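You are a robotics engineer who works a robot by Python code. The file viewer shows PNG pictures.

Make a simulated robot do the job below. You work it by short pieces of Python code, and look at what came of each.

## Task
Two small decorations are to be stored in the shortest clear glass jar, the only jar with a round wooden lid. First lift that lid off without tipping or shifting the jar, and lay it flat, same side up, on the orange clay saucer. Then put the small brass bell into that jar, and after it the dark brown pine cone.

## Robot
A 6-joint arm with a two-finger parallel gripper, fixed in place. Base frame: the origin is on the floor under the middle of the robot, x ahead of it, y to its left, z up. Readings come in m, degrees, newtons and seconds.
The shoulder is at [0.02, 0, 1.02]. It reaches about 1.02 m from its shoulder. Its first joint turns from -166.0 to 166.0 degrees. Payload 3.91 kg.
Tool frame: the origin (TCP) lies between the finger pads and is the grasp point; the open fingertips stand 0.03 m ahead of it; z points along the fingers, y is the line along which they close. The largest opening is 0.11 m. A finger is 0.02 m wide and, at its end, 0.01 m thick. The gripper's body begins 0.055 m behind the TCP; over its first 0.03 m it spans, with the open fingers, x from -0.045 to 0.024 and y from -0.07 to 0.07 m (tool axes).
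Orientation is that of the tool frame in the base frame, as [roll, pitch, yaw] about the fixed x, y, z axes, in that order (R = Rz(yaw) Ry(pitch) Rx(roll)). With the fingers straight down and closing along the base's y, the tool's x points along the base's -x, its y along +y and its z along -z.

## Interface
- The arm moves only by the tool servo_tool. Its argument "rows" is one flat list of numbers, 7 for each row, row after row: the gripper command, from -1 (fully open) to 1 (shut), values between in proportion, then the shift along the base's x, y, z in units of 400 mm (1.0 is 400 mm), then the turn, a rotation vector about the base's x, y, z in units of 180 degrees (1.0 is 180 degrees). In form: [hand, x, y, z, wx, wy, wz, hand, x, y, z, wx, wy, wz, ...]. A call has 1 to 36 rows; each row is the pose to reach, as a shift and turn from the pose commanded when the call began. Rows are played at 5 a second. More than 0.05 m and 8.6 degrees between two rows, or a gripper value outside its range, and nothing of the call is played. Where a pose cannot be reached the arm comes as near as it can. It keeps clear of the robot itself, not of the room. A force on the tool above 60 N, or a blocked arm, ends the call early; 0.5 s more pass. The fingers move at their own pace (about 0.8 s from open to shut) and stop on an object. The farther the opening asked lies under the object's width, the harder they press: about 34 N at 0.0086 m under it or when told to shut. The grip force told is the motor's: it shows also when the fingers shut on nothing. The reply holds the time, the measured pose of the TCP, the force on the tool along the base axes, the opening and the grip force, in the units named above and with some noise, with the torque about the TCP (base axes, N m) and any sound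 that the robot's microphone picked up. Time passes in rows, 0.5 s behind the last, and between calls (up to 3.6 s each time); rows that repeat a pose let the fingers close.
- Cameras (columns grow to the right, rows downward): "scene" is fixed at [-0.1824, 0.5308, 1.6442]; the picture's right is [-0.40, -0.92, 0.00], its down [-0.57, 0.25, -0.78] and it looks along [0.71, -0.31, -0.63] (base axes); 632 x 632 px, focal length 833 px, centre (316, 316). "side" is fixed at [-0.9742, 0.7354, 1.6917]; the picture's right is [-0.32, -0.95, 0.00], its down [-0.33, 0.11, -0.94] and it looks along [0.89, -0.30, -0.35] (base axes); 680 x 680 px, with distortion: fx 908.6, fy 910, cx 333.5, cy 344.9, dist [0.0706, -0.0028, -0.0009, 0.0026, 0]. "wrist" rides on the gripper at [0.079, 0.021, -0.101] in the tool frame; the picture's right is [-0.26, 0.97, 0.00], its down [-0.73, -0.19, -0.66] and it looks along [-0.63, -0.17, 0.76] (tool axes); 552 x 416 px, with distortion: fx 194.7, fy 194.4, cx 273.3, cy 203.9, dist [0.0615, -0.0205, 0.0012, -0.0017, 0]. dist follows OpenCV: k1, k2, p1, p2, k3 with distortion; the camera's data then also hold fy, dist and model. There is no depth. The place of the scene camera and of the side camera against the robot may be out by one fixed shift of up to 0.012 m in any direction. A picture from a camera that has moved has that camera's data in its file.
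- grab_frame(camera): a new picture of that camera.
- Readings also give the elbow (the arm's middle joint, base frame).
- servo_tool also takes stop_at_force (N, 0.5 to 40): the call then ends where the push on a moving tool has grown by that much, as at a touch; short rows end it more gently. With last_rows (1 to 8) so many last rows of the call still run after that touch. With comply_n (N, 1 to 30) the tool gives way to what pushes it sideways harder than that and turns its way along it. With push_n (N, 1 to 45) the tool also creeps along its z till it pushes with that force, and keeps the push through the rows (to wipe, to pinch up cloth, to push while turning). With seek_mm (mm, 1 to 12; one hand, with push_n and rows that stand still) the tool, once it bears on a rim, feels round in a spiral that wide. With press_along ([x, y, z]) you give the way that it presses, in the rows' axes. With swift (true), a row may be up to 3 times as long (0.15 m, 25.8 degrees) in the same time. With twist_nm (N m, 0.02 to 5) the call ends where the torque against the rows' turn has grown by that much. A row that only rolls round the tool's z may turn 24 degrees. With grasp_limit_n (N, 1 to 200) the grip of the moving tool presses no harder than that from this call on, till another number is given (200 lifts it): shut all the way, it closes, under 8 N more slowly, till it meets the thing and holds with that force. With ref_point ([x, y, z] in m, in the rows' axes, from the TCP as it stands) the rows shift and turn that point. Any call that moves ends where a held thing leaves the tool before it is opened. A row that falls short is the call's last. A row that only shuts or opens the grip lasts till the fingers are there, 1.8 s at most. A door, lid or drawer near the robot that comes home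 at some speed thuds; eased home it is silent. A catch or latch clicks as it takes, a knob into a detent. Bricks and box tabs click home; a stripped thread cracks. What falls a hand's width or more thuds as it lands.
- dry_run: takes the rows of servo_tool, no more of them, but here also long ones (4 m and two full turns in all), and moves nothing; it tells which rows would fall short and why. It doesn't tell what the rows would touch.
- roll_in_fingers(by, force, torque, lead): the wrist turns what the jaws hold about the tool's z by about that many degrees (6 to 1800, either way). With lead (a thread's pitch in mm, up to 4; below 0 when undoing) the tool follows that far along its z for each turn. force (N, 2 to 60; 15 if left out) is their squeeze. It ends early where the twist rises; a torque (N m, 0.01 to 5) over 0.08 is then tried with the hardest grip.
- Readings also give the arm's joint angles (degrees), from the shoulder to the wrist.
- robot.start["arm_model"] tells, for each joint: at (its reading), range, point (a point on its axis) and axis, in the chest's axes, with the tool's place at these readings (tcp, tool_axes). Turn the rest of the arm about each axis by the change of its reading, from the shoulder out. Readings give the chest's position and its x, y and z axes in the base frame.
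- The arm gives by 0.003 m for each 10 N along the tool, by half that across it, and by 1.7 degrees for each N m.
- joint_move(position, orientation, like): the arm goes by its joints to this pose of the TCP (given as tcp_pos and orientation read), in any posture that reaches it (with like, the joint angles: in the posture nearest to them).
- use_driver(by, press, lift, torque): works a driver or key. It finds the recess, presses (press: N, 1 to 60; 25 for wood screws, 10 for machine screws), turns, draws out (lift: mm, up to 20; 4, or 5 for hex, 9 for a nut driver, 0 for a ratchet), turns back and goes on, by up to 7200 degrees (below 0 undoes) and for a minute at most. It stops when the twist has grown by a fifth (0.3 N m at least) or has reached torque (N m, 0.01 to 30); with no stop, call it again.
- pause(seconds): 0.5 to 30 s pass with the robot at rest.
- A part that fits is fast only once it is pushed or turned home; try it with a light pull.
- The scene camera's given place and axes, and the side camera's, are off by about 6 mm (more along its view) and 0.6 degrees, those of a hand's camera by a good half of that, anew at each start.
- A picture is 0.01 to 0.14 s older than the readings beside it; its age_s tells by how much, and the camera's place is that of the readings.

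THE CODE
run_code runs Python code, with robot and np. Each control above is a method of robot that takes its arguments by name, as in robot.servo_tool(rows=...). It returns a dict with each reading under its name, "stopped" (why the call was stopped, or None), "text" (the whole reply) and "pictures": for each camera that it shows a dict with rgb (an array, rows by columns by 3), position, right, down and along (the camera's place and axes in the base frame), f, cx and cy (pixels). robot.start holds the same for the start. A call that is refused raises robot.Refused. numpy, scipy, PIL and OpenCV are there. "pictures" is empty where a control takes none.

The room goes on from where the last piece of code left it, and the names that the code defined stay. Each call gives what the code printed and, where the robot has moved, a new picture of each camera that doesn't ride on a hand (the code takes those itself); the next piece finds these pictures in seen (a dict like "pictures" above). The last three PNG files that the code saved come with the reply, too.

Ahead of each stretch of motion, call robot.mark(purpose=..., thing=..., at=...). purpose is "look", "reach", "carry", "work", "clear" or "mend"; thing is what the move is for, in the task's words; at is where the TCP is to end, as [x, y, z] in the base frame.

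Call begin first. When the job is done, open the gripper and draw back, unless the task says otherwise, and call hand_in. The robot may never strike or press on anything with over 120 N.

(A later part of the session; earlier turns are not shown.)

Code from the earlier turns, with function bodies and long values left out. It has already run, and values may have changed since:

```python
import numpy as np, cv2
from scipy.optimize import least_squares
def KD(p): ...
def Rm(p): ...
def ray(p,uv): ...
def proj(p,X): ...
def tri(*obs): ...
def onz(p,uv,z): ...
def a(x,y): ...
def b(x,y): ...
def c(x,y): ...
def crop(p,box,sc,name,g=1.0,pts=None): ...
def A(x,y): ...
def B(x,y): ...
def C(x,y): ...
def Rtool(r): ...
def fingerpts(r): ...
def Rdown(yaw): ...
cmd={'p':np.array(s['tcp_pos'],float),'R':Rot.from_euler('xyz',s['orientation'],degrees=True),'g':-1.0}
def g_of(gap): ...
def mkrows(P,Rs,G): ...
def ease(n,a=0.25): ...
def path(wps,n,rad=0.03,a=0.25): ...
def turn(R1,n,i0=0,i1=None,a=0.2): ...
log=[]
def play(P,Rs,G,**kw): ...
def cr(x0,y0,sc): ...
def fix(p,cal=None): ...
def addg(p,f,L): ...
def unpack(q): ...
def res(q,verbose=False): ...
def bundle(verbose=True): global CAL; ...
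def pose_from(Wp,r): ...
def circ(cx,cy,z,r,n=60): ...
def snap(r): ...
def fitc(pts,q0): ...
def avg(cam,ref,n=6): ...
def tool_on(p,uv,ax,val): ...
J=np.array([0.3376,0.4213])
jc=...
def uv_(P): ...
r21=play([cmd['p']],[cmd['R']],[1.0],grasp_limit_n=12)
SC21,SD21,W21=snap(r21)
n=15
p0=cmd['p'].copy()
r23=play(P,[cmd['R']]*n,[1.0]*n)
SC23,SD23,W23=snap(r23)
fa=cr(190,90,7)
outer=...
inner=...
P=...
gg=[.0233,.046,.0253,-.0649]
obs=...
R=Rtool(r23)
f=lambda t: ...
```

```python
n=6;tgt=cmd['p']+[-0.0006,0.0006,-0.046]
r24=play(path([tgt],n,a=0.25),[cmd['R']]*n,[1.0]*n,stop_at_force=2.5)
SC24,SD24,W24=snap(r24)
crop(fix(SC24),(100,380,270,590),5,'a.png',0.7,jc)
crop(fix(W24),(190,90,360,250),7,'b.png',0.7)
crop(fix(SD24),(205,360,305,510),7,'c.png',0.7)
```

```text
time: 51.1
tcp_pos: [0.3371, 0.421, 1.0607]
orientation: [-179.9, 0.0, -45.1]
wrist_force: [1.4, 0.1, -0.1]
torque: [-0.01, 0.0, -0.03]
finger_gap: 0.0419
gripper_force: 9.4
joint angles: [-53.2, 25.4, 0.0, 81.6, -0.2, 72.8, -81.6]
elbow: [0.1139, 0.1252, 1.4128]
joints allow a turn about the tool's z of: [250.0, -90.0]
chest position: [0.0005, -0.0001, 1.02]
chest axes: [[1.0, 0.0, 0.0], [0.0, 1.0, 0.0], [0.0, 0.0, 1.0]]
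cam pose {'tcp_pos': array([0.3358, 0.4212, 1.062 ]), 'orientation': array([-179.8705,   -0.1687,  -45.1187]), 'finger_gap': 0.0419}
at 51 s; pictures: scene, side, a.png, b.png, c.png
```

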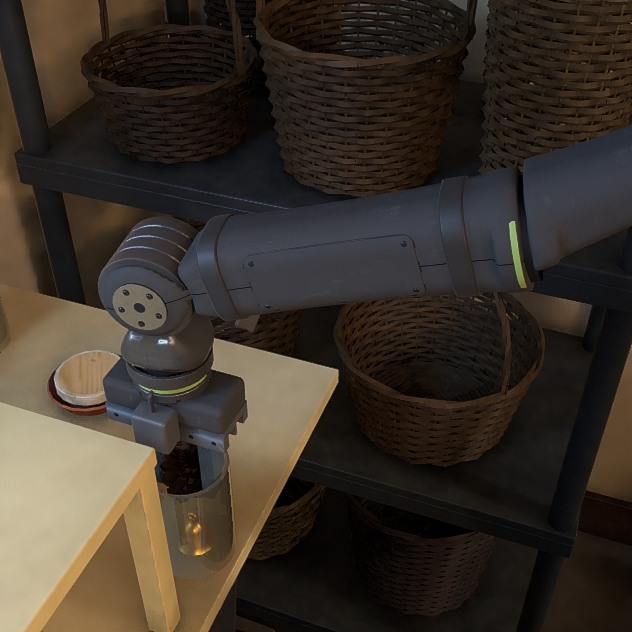

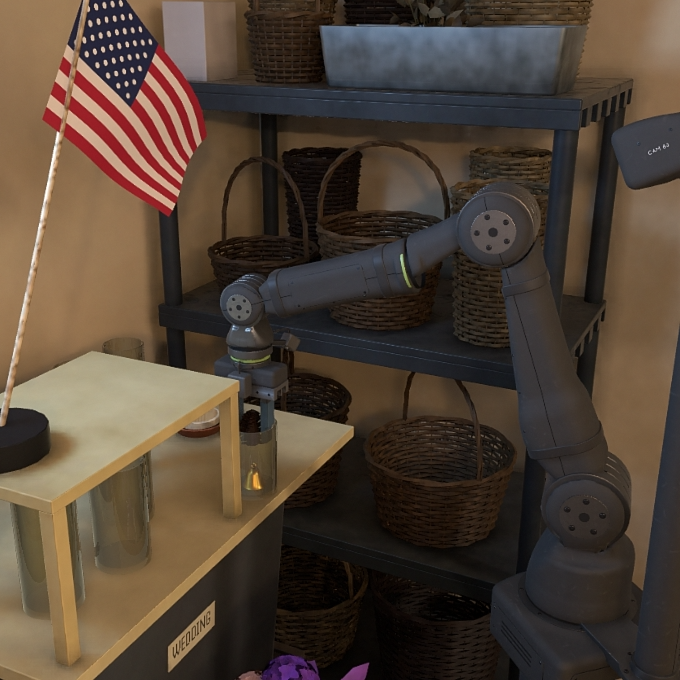

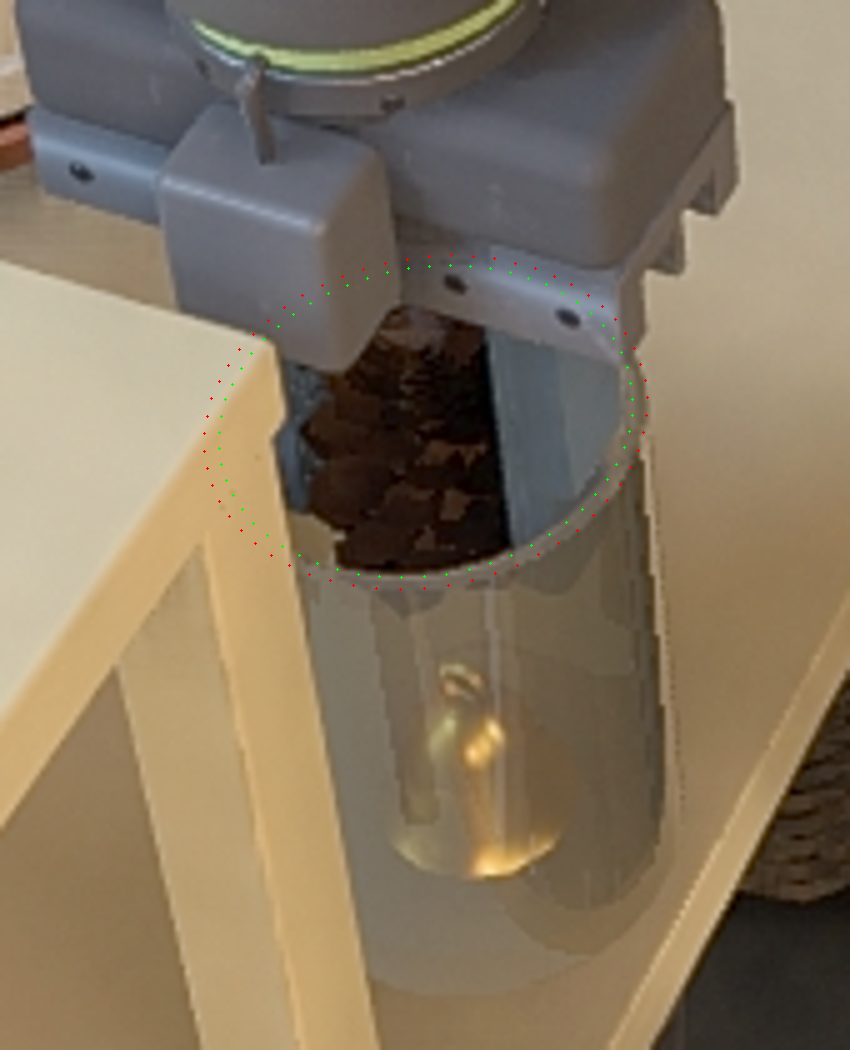

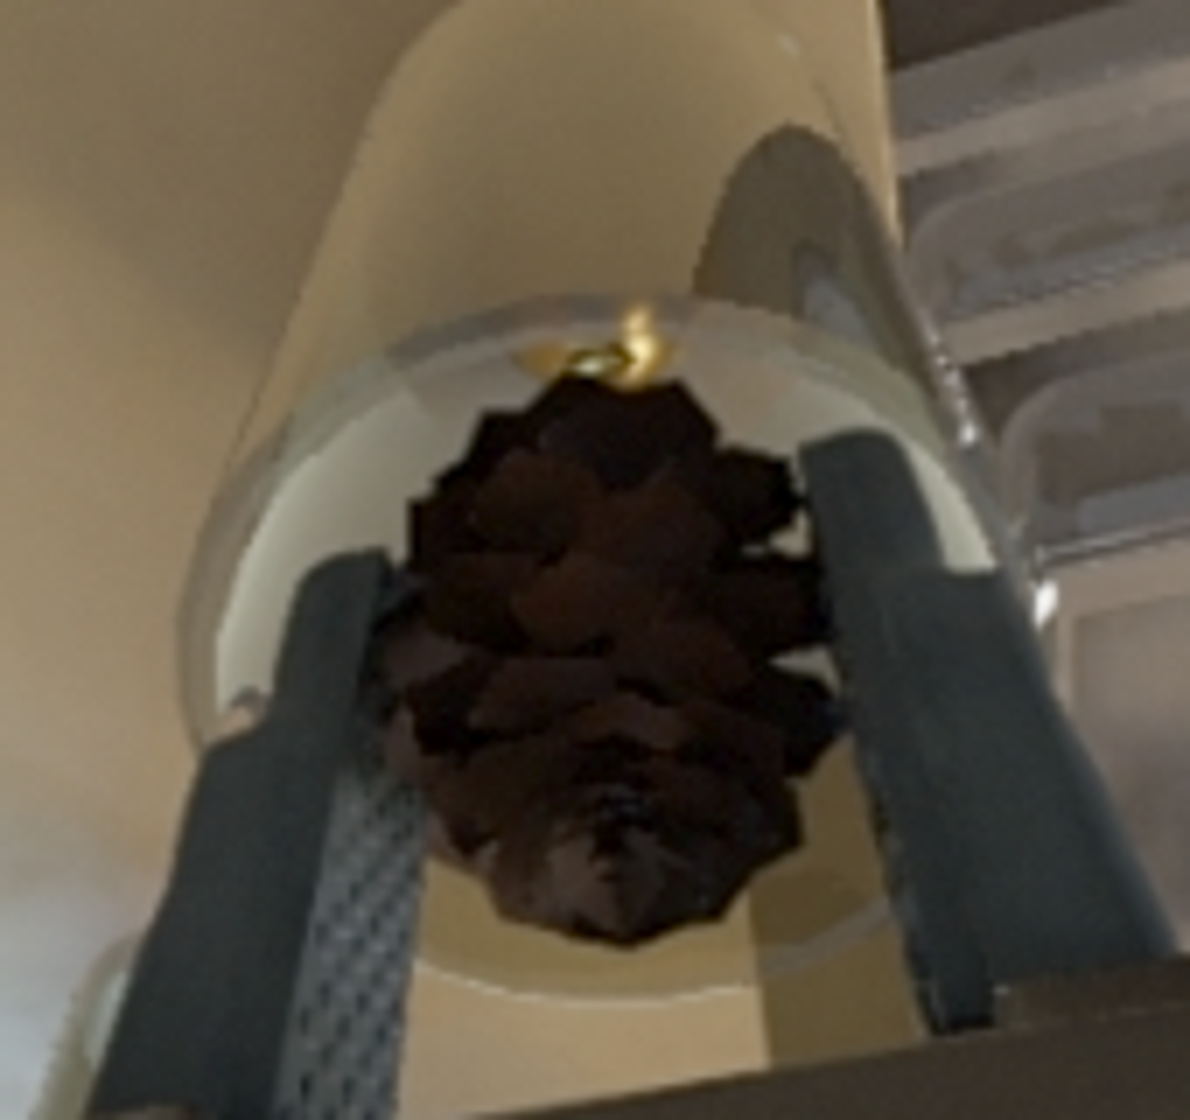

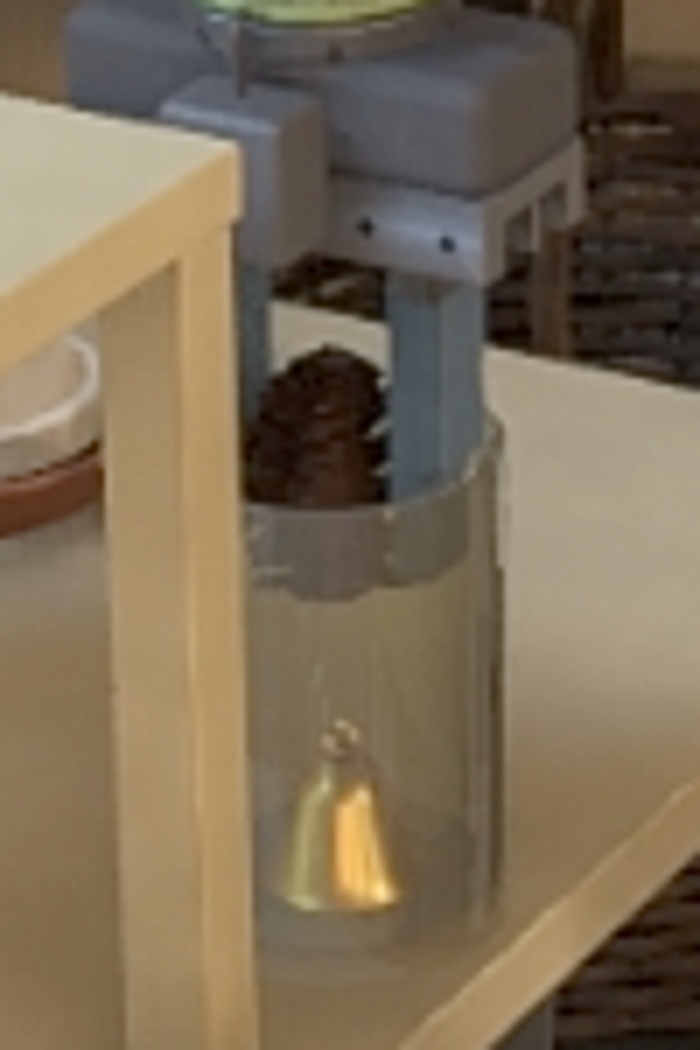

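```python
robot.mark(purpose='clear',thing='dark brown pine cone',at=[0.37,0.33,1.19])
r25=play([cmd['p']],[cmd['R']],[g_of(0.0455)])
SC25,SD25,W25=snap(r25)
crop(fix(SC25),(100,380,270,590),4,'a.png',0.7,jc)
crop(fix(W25),(190,90,360,250),5,'b.png',0.7)
crop(fix(SD25),(205,360,305,510),6,'c.png',0.7)
```

```text
time: 52.0
tcp_pos: [0.337, 0.421, 1.0611]
orientation: [-179.9, 0.0, -45.0]
wrist_force: [-0.6, -0.3, -0.2]
mean force: [-0.13, 0.18, -0.44]
torque: [-0.01, -0.09, 0.01]
finger_gap: 0.0441
gripper_force: 0.1
joint angles: [-53.2, 25.4, 0.0, 81.7, -0.2, 72.8, -81.6]
elbow: [0.1114, 0.1235, 1.4107]
joints allow a turn about the tool's z of: [250.0, -90.0]
chest position: [0.0005, -0.0001, 1.02]
chest axes: [[1.0, 0.0, 0.0], [0.0, 1.0, 0.0], [0.0, 0.0, 1.0]]
cam pose {'tcp_pos': array([0.3357, 0.4212, 1.0625]), 'orientation': array([-179.7809,   -0.1597,  -45.1035]), 'finger_gap': 0.0441}
at 52 s; pictures: scene, side, a.png, b.png, c.png
```

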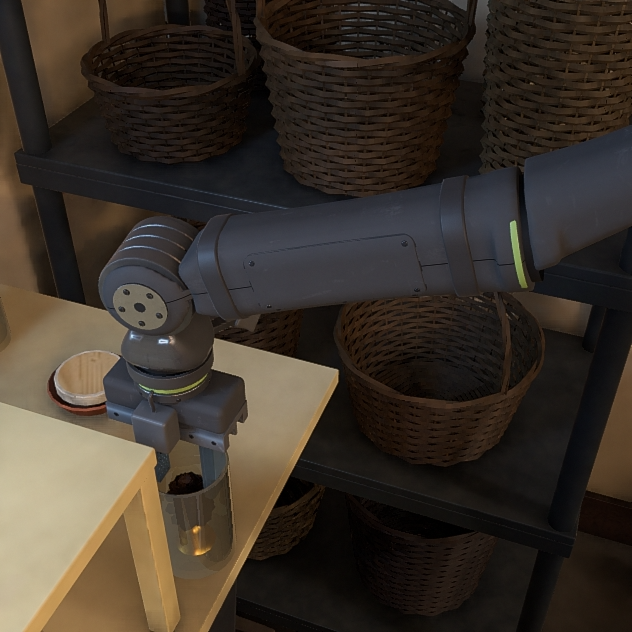

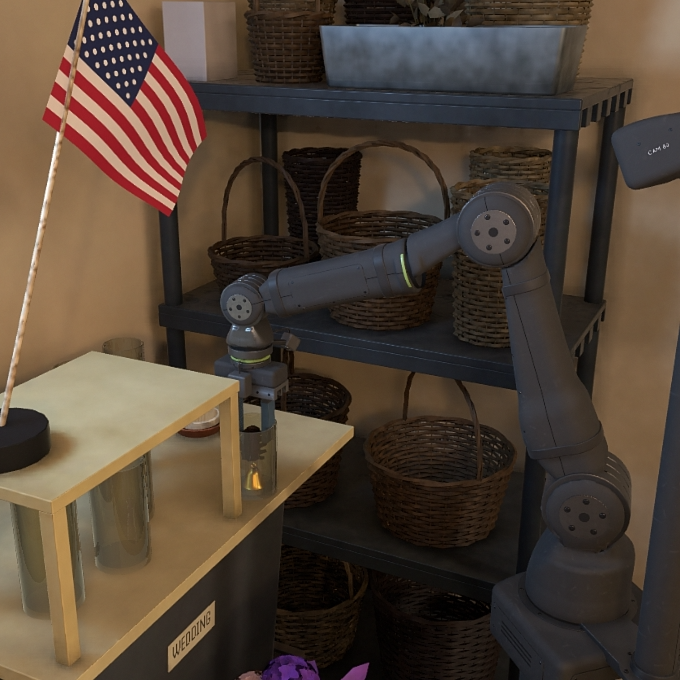

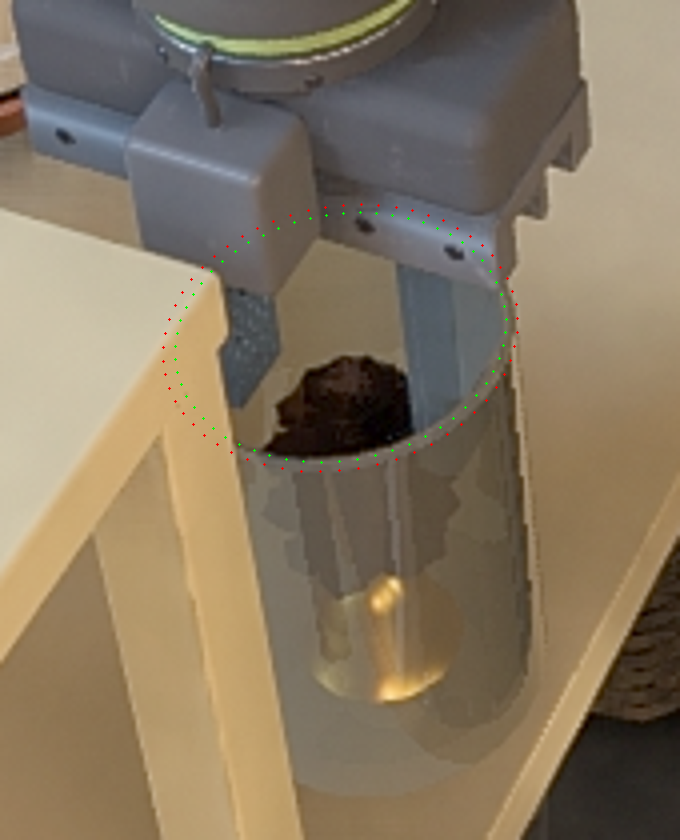

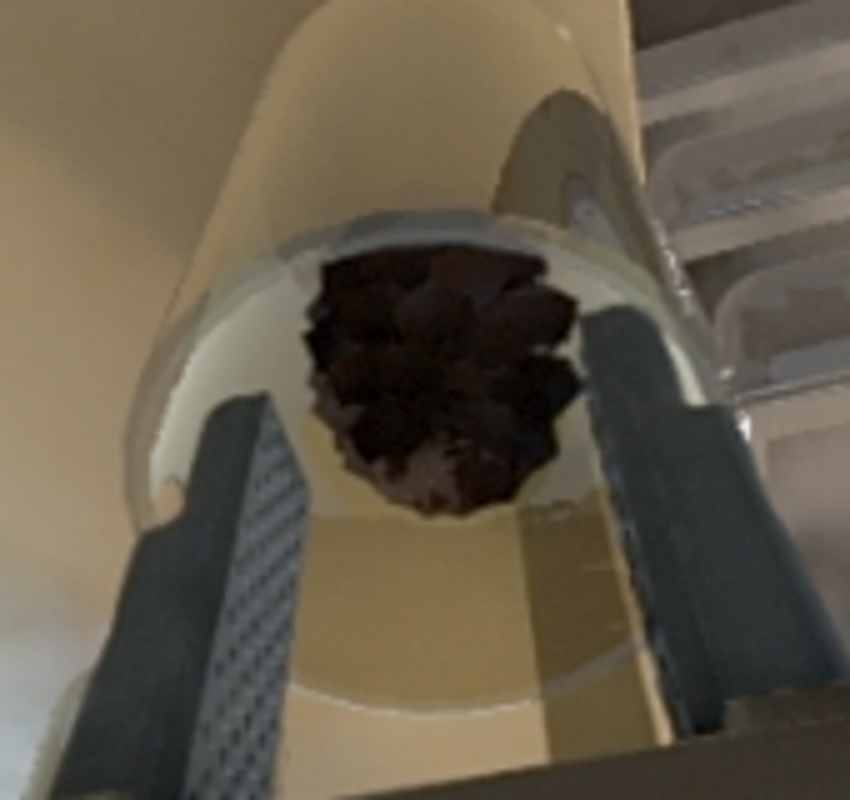

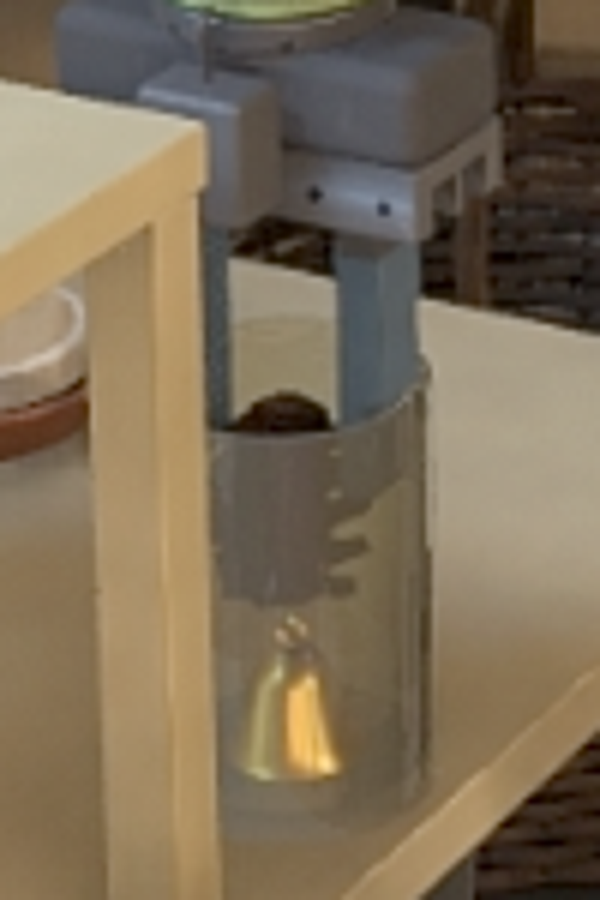

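```python
n=12;p0=cmd['p'].copy();tgt=[0.37,0.33,1.19]
P=path([[p0[0],p0[1],1.145],tgt],n,0.035,a=0.45)
i0=int(np.argmax(P[:,2]>1.115))
Gs=[g_of(x) for x in np.interp(np.arange(n),[i0,i0+4],[0.0455,0.11])]
r26=play(P,[cmd['R']]*n,Gs)
SC26,SD26,W26=snap(r26)
SC26a=avg('scene',SC26);SD26a=avg('side',SD26)
crop(fix(SC26a),(30,330,270,600),4,'a.png',0.7,jc)
crop(fix(W26),(0,0,552,300),2.5,'b.png',0.7)
crop(fix(SD26a),(170,390,305,510),7,'c.png',0.7,jc)
```

```text
time: 56.1
tcp_pos: [0.3697, 0.3297, 1.1897]
orientation: [-179.8, -0.1, -45.1]
wrist_force: [-0.3, -0.7, -2.6]
torque: [0.01, 0.0, 0.01]
finger_gap: 0.0494
gripper_force: 0.1
joint angles: [-43.3, 15.2, 0.0, 76.2, -0.2, 88.3, -91.5]
elbow: [0.0799, 0.0553, 1.4329]
joints allow a turn about the tool's z of: [260.0, -80.0]
chest position: [0.0005, -0.0001, 1.02]
chest axes: [[1.0, 0.0, 0.0], [0.0, 1.0, 0.0], [0.0, 0.0, 1.0]]
cam pose {'tcp_pos': array([0.3716, 0.3293, 1.1877]), 'orientation': array([-179.7256,   -0.2468,  -45.0533]), 'finger_gap': 0.0494}
at 57 s; pictures: scene, side, a.png, b.png, c.png
```

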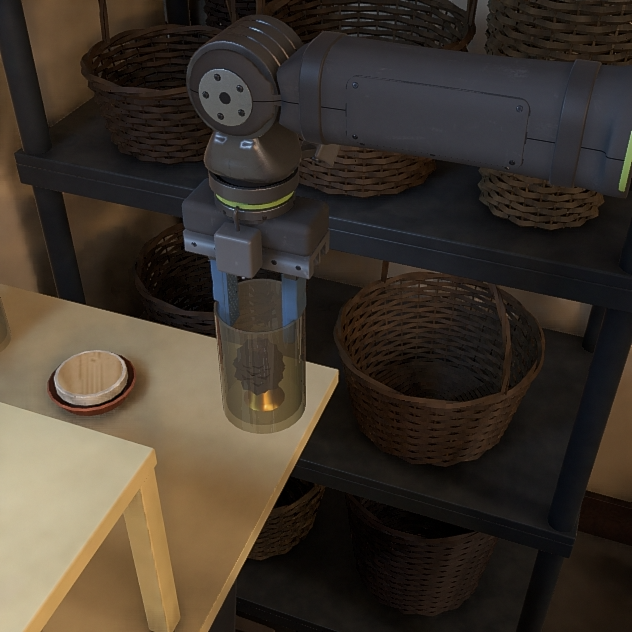

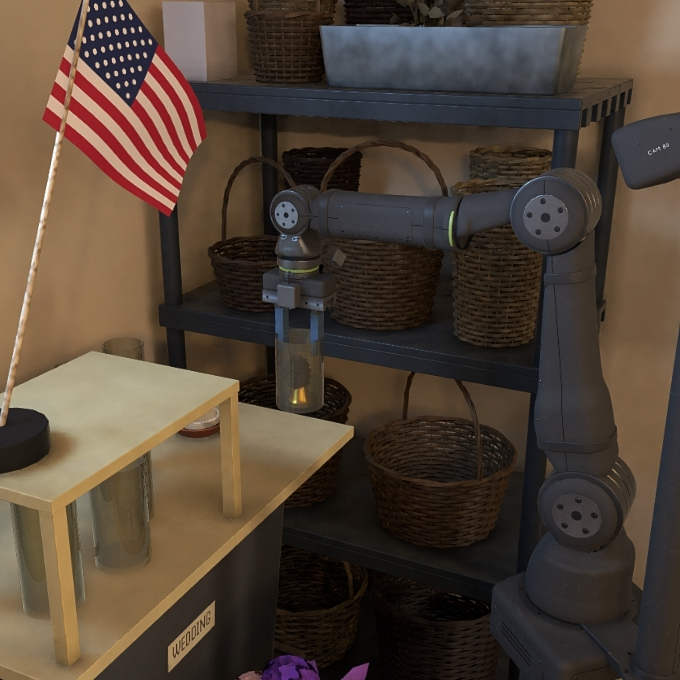

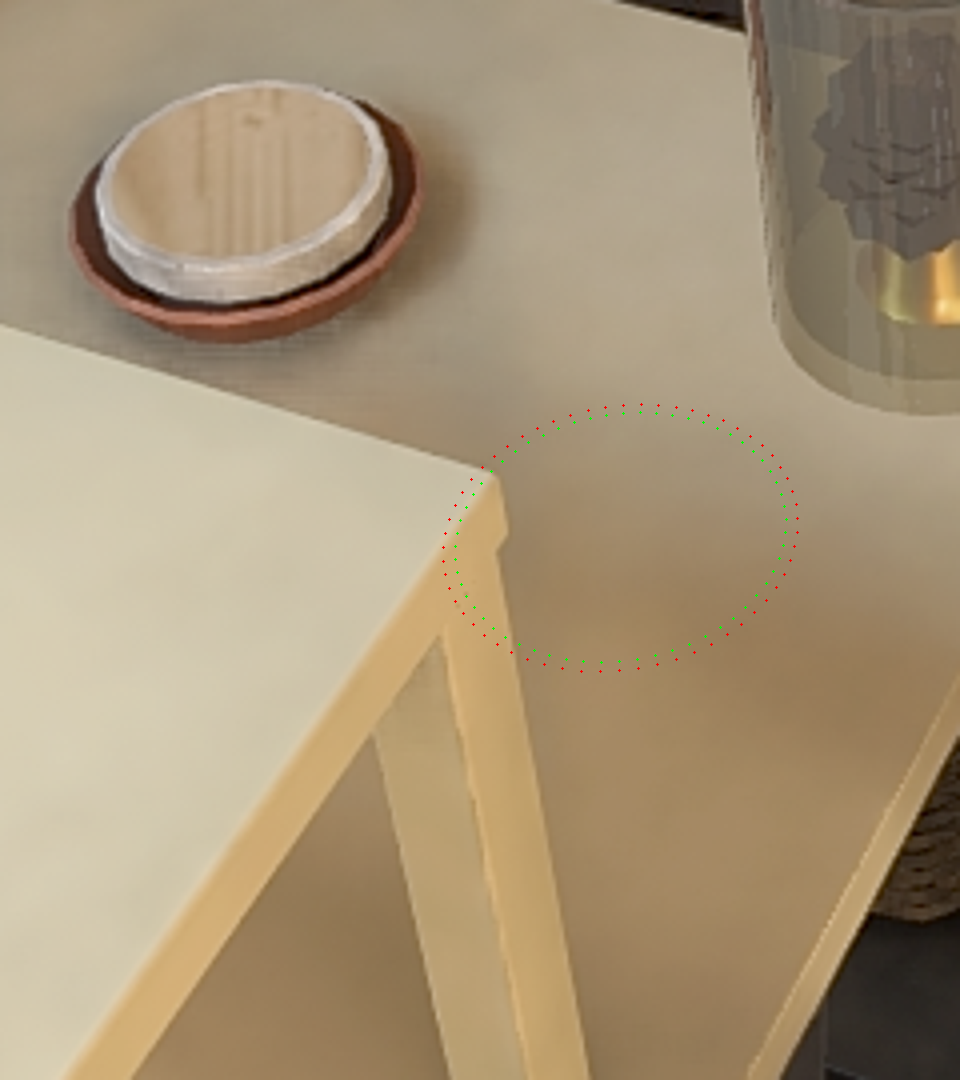

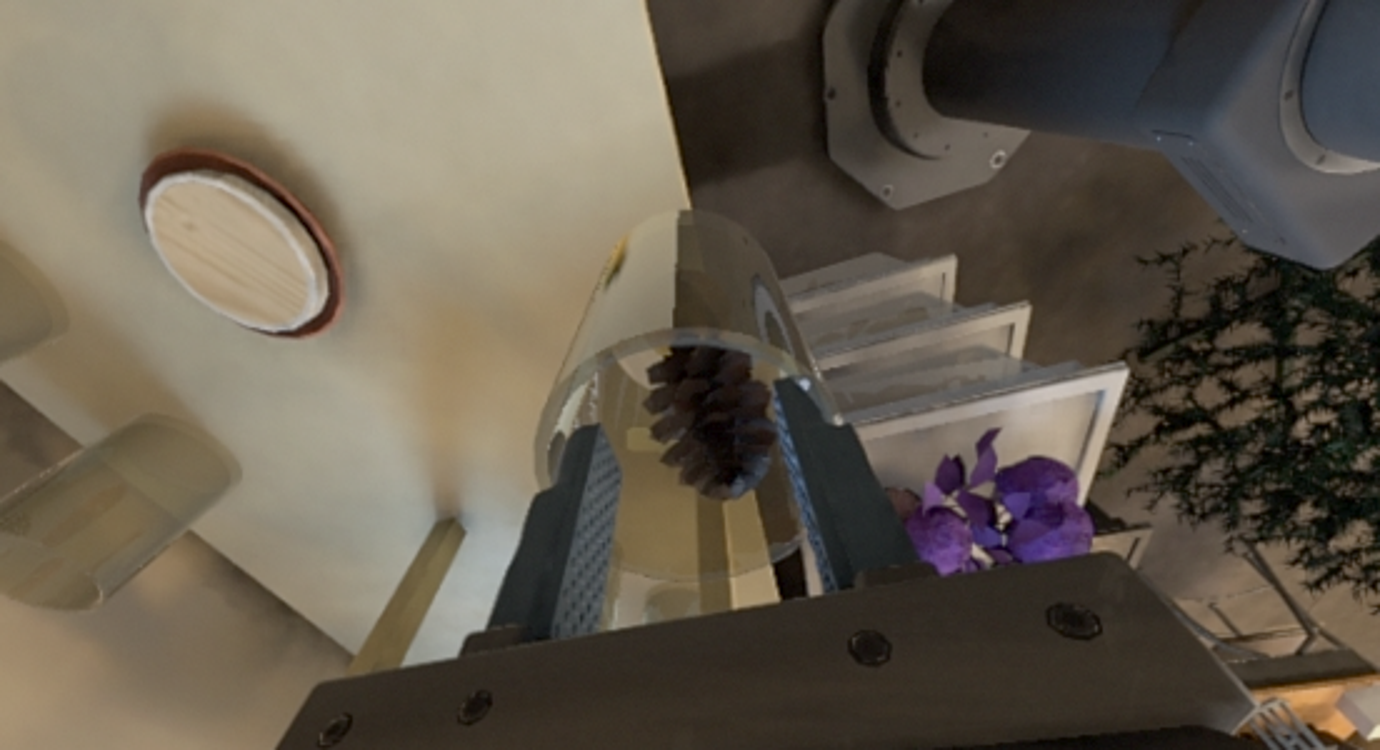

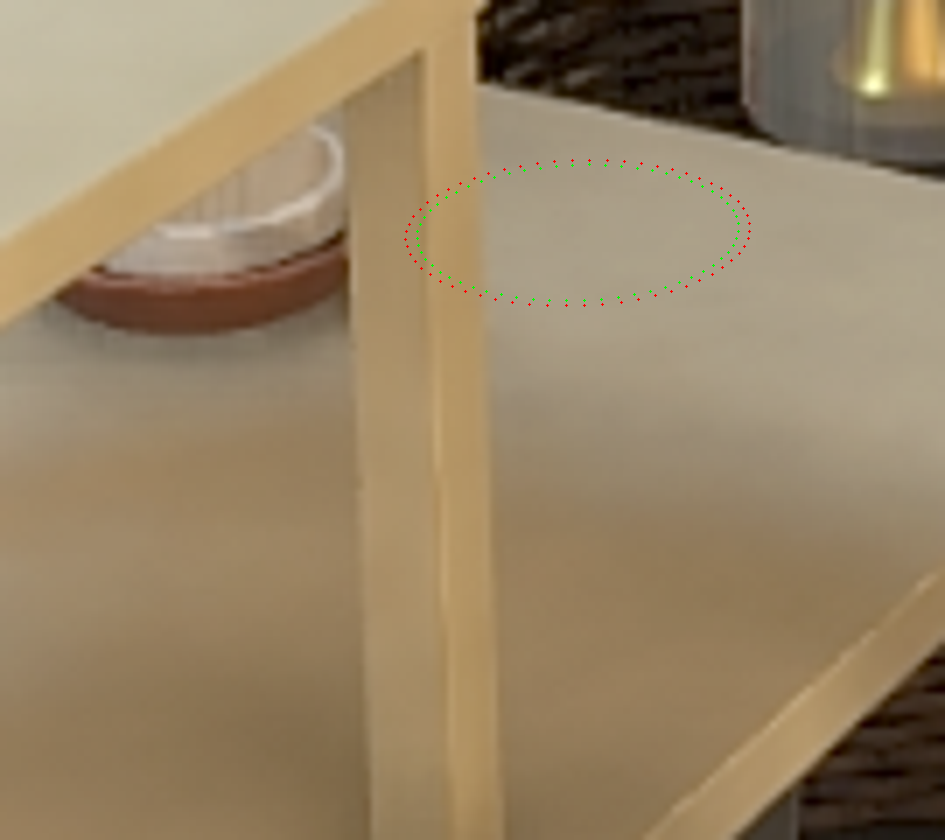

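```python
t=W26['r']['tcp_pos'];t=np.array([0.3705,0.3295,1.188])
hc=[circ(t[0],t[1],t[2]-.004,.0397),circ(t[0],t[1],t[2]-.124,.0397)]
crop(fix(SC26a),(180,230,340,450),5,'a.png',0.7,hc)
crop(fix(W26),(190,70,360,250),6,'b.png',0.7)
crop(fix(SD26a),(255,285,345,425),7,'c.png',0.6,hc)
print(cmd)
```

```text
{'p': array([0.37, 0.33, 1.19]), 'R': Rotation.from_matrix(array([[ 0.7071, -0.7071, -0.    ],
                            [-0.7071, -0.7071, -0.    ],
                            [-0.    ,  0.    , -1.    ]])), 'g': -1.0}
at 57 s; pictures: a.png, b.png, c.png
```

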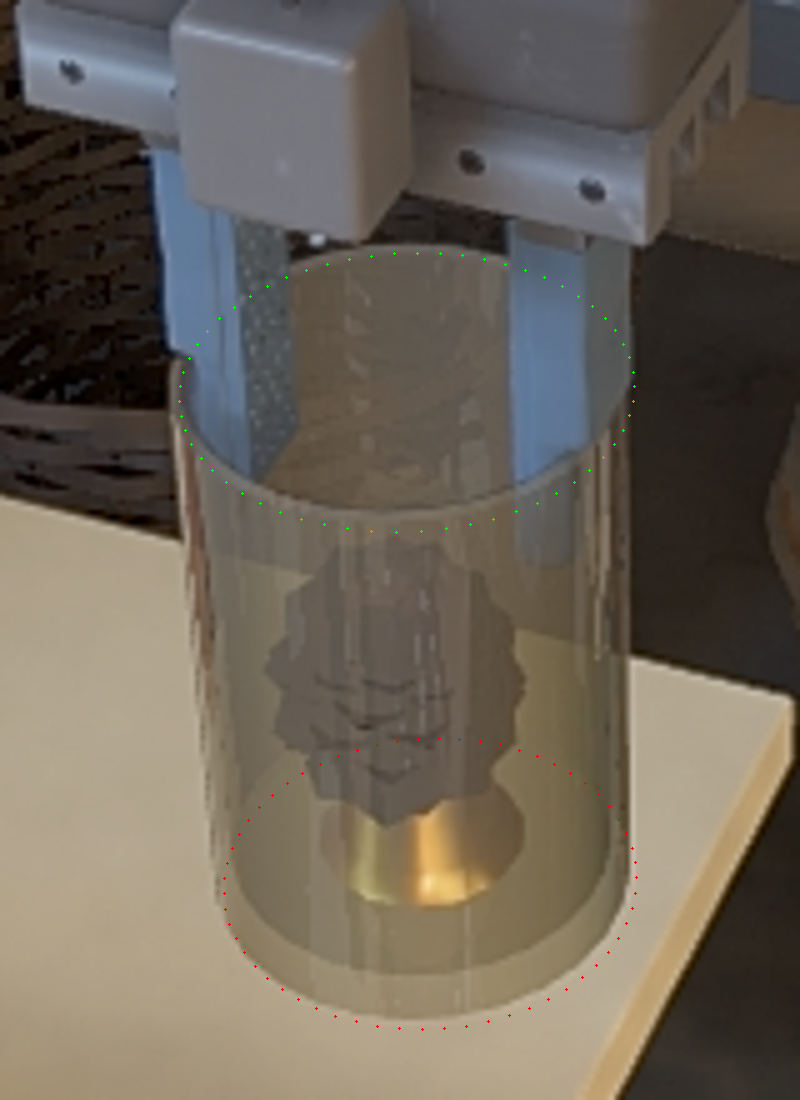

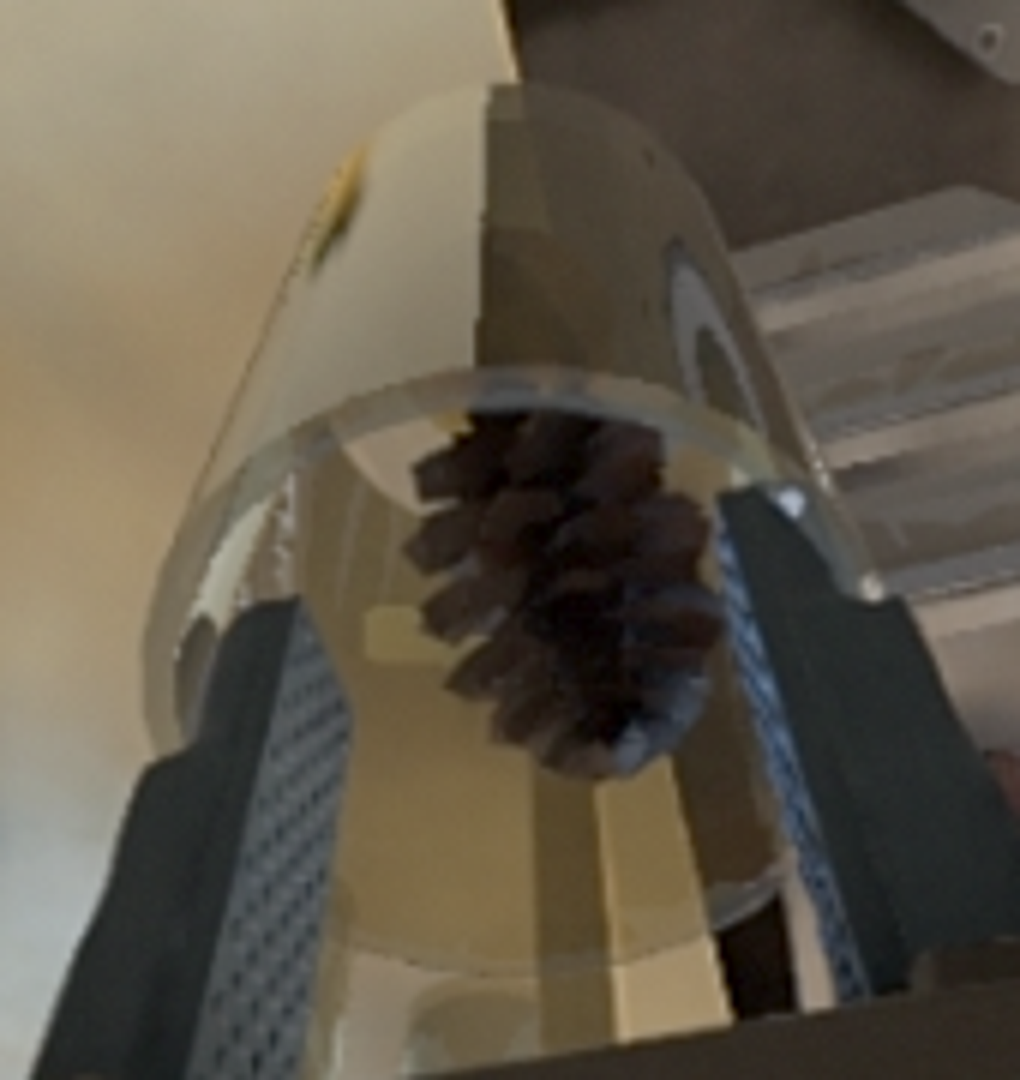

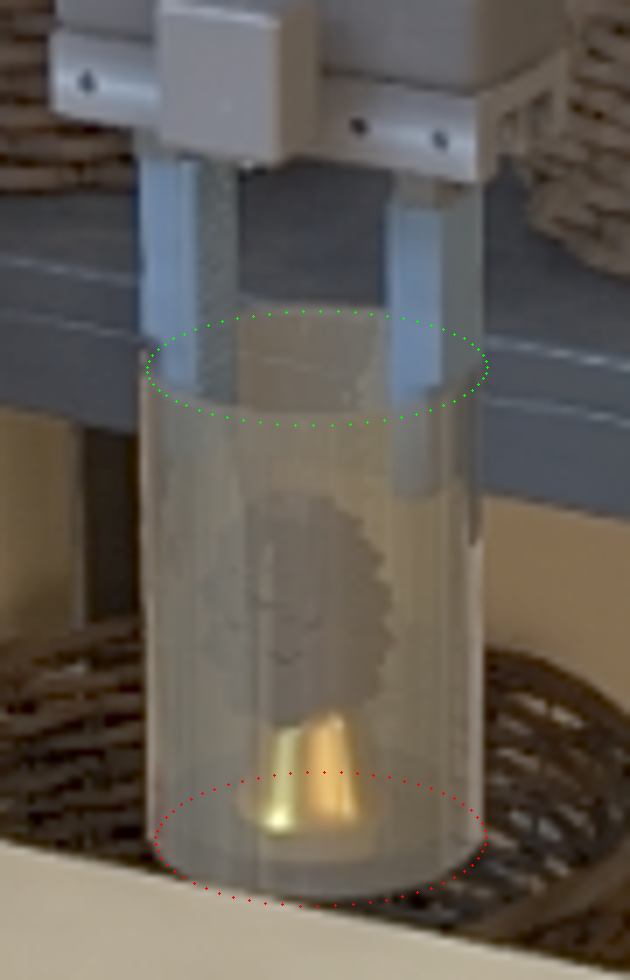

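```python
home=np.array([0.3368,0.4216,1.064])
robot.mark(purpose='mend',thing='shortest clear glass jar',at=[float(x) for x in home])
n=13
P=path([[home[0],home[1],1.135],home+[0,0,0.011]],n,0.05,a=0.5)
r27=play(P,[cmd['R']]*n,[-1.0]*n)
SC27,SD27,W27=snap(r27)
if not r27['stopped']:
    n=8
    P=[cmd['p']+np.array([0,0,-0.016])*(i+1)/n for i in range(n)]
    r28=play(P,[cmd['R']]*n,[-1.0]*n,stop_at_force=2.2)
SC28,SD28,W28=snap(log[-1])
jb=jc+[circ(*J,.938,.0397)]
crop(fix(SC28),(100,380,270,590),5,'a.png',0.7,jb)
crop(fix(W28),(190,70,360,250),6,'b.png',0.7)
crop(fix(SD28),(205,360,305,510),7,'c.png',0.7,jb)
```

```text
time: 59.8
tcp_pos: [0.3371, 0.4227, 1.0719]
orientation: [179.9, -0.2, -45.1]
wrist_force: [0.6, 0.2, -3.2]
torque: [0.0, 0.02, -0.02]
finger_gap: 0.0498
gripper_force: 0.1
joint angles: [-53.2, 25.0, 0.0, 80.6, -0.2, 74.5, -81.6]
elbow: [0.1093, 0.1196, 1.4119]
joints allow a turn about the tool's z of: [250.0, -90.0]
chest position: [0.0005, -0.0001, 1.02]
chest axes: [[1.0, 0.0, 0.0], [0.0, 1.0, 0.0], [0.0, 0.0, 1.0]]
cam pose {'tcp_pos': array([0.3365, 0.4217, 1.0724]), 'orientation': array([179.9107,  -0.1722, -45.0996]), 'finger_gap': 0.0498}
time: 62.0
tcp_pos: [0.3354, 0.4207, 1.0614]
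orientation: [-179.6, -0.2, -45.1]
wrist_force: [0.1, 0.9, 0.1]
torque: [0.05, 0.0, -0.03]
finger_gap: 0.0496
gripper_force: 0.0
joint angles: [-53.3, 25.2, 0.0, 81.9, -0.3, 72.6, -81.5]
elbow: [0.1121, 0.122, 1.4144]
joints allow a turn about the tool's z of: [250.0, -90.0]
chest position: [0.0005, -0.0001, 1.02]
chest axes: [[1.0, 0.0, 0.0], [0.0, 1.0, 0.0], [0.0, 0.0, 1.0]]
stopped in row 8: the force on the tool changed by as much as was asked; the commanded pose now lies on the row's line, as far along as the tool got
cam pose {'tcp_pos': array([0.3358, 0.42  , 1.0614]), 'orientation': array([-179.7209,   -0.2104,  -45.0628]), 'finger_gap': 0.0496}
at 62 s; pictures: scene, side, a.png, b.png, c.png
```

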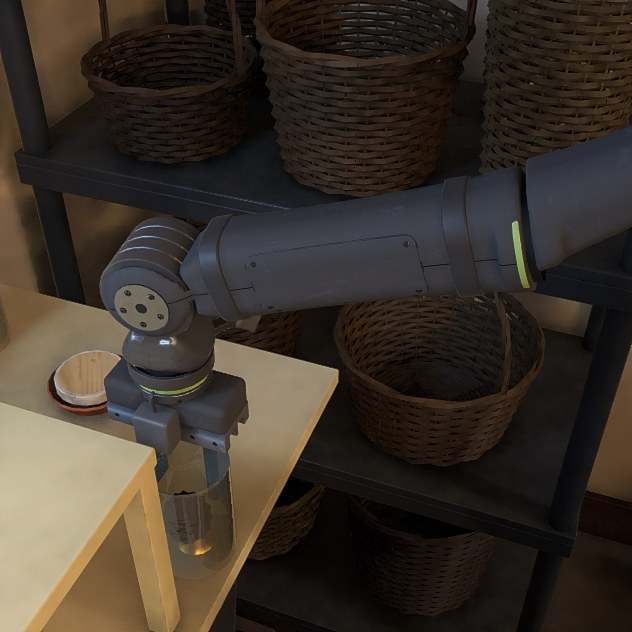

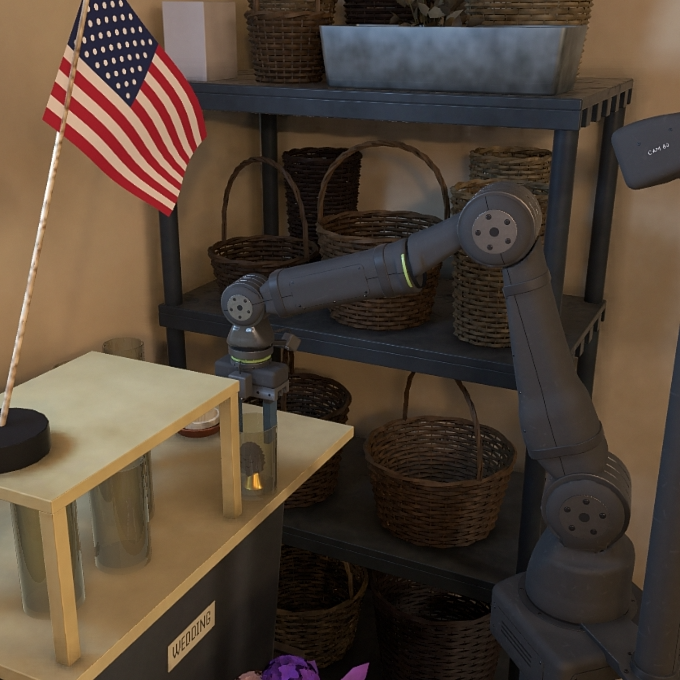

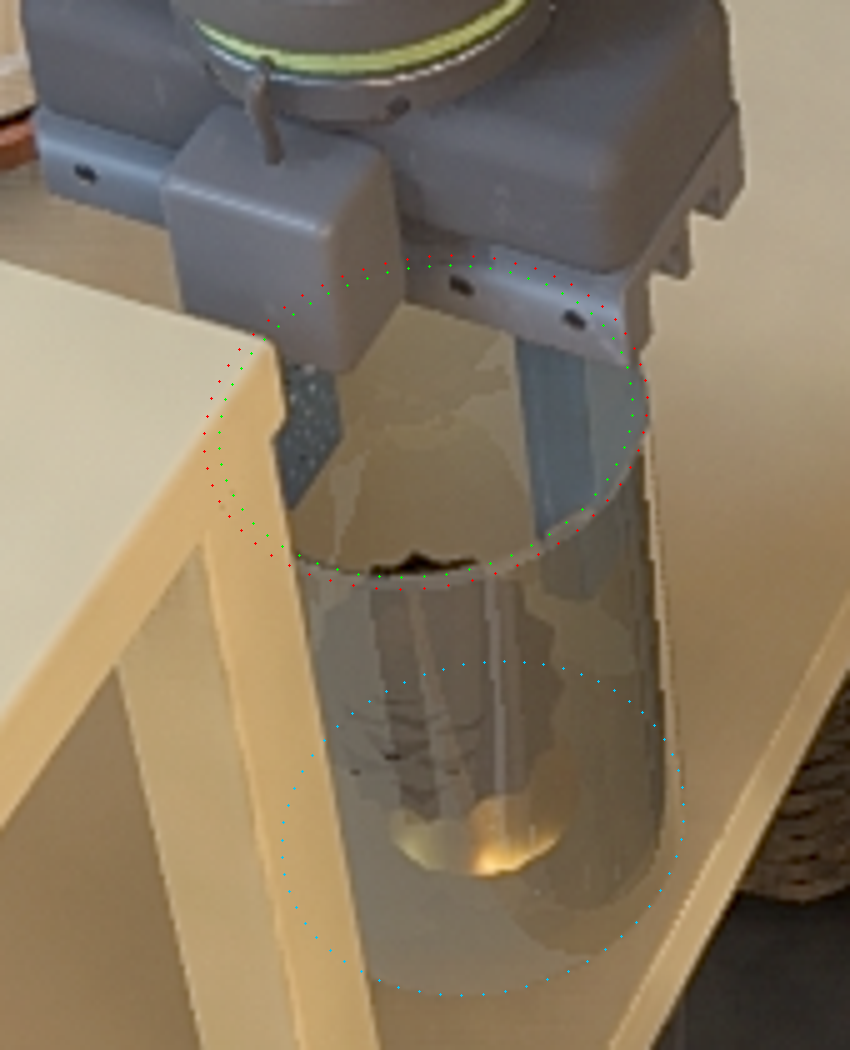

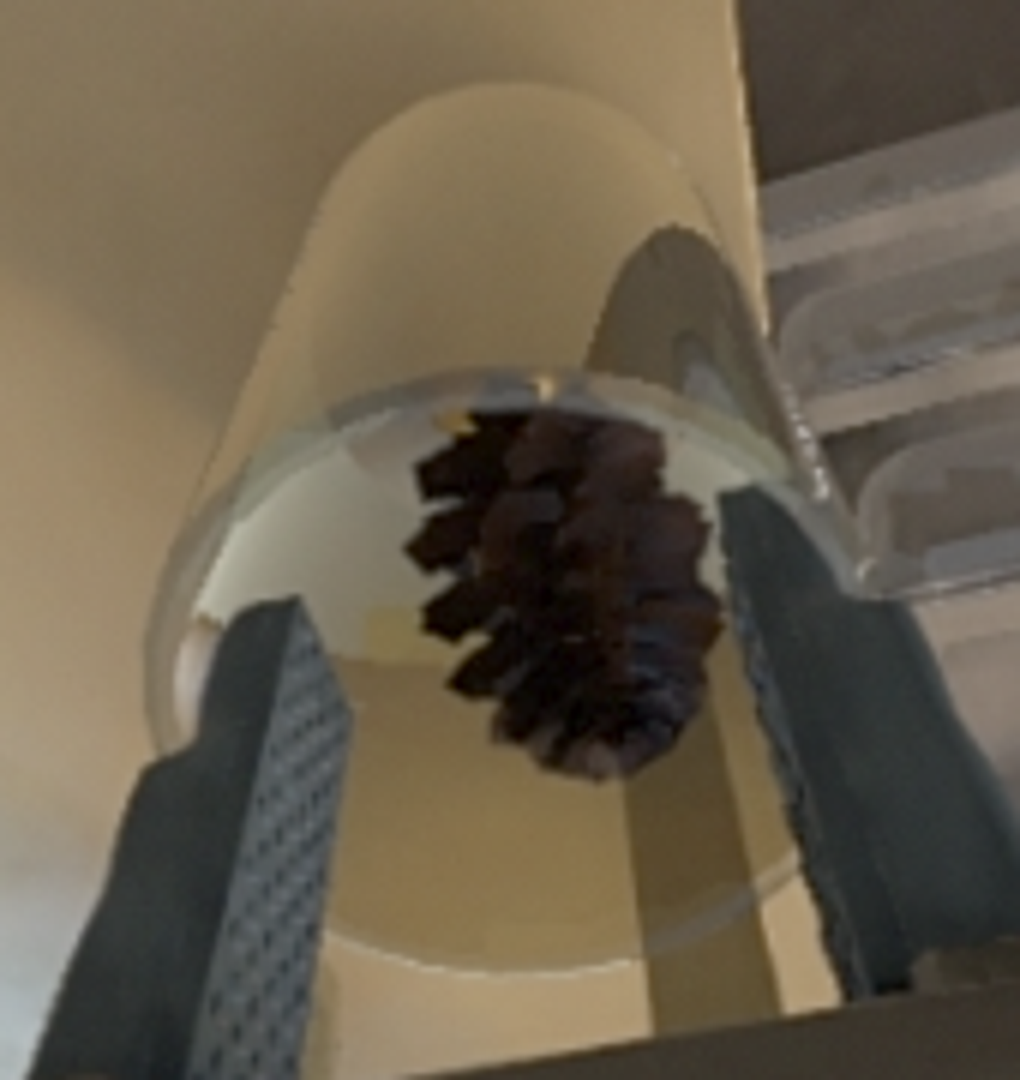

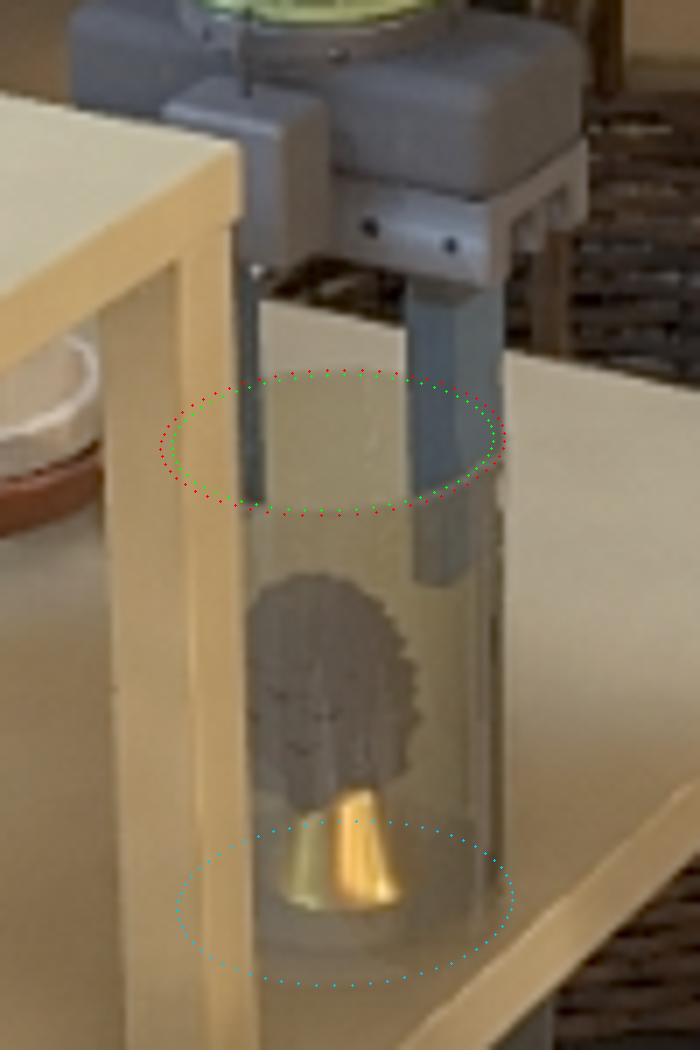

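```python
robot.mark(purpose='clear',thing='shortest clear glass jar',at=[0.336,0.421,1.11])
r29=play([cmd['p']],[cmd['R']],[g_of(0.033)])
if r29['finger_gap']<0.037 and r29['gripper_force']<2:
    n=6
    r30=play(path([cmd['p']+[0,0,0.05]],n,a=0.5),[cmd['R']]*n,[g_of(0.033)]*n)
SC30,SD30,W30=snap(log[-1])
crop(fix(SC30),(100,360,270,590),4,'a.png',0.7,jb)
crop(fix(W30),(190,70,360,250),5,'b.png',0.7)
crop(fix(SD30),(205,350,305,510),6,'c.png',0.7,jb)
```

```text
time: 63.5
tcp_pos: [0.3356, 0.4208, 1.0614]
orientation: [-179.6, -0.2, -45.1]
wrist_force: [0.0, 0.6, -0.1]
mean force: [0.3, 0.24, -0.05]
torque: [0.0, 0.0, 0.01]
finger_gap: 0.0327
gripper_force: 0.1
joint angles: [-53.2, 25.2, 0.0, 81.9, -0.3, 72.6, -81.5]
elbow: [0.1102, 0.119, 1.4127]
joints allow a turn about the tool's z of: [250.0, -90.0]
chest position: [0.0005, -0.0001, 1.02]
chest axes: [[1.0, 0.0, 0.0], [0.0, 1.0, 0.0], [0.0, 0.0, 1.0]]
time: 65.0
tcp_pos: [0.3364, 0.4217, 1.1121]
orientation: [-179.6, -0.2, -45.1]
wrist_force: [1.1, -1.0, 0.2]
torque: [0.0, 0.0, 0.03]
finger_gap: 0.0327
gripper_force: 0.0
joint angles: [-53.2, 23.2, 0.0, 77.1, -0.3, 79.3, -81.6]
elbow: [0.1037, 0.1101, 1.4176]
joints allow a turn about the tool's z of: [250.0, -90.0]
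chest position: [0.0005, -0.0001, 1.02]
chest axes: [[1.0, 0.0, 0.0], [0.0, 1.0, 0.0], [0.0, 0.0, 1.0]]
cam pose {'tcp_pos': array([0.3383, 0.422 , 1.1107]), 'orientation': array([-179.6365,   -0.2124,  -45.1011]), 'finger_gap': 0.0327}
at 65 s; pictures: scene, side, a.png, b.png, c.png
```

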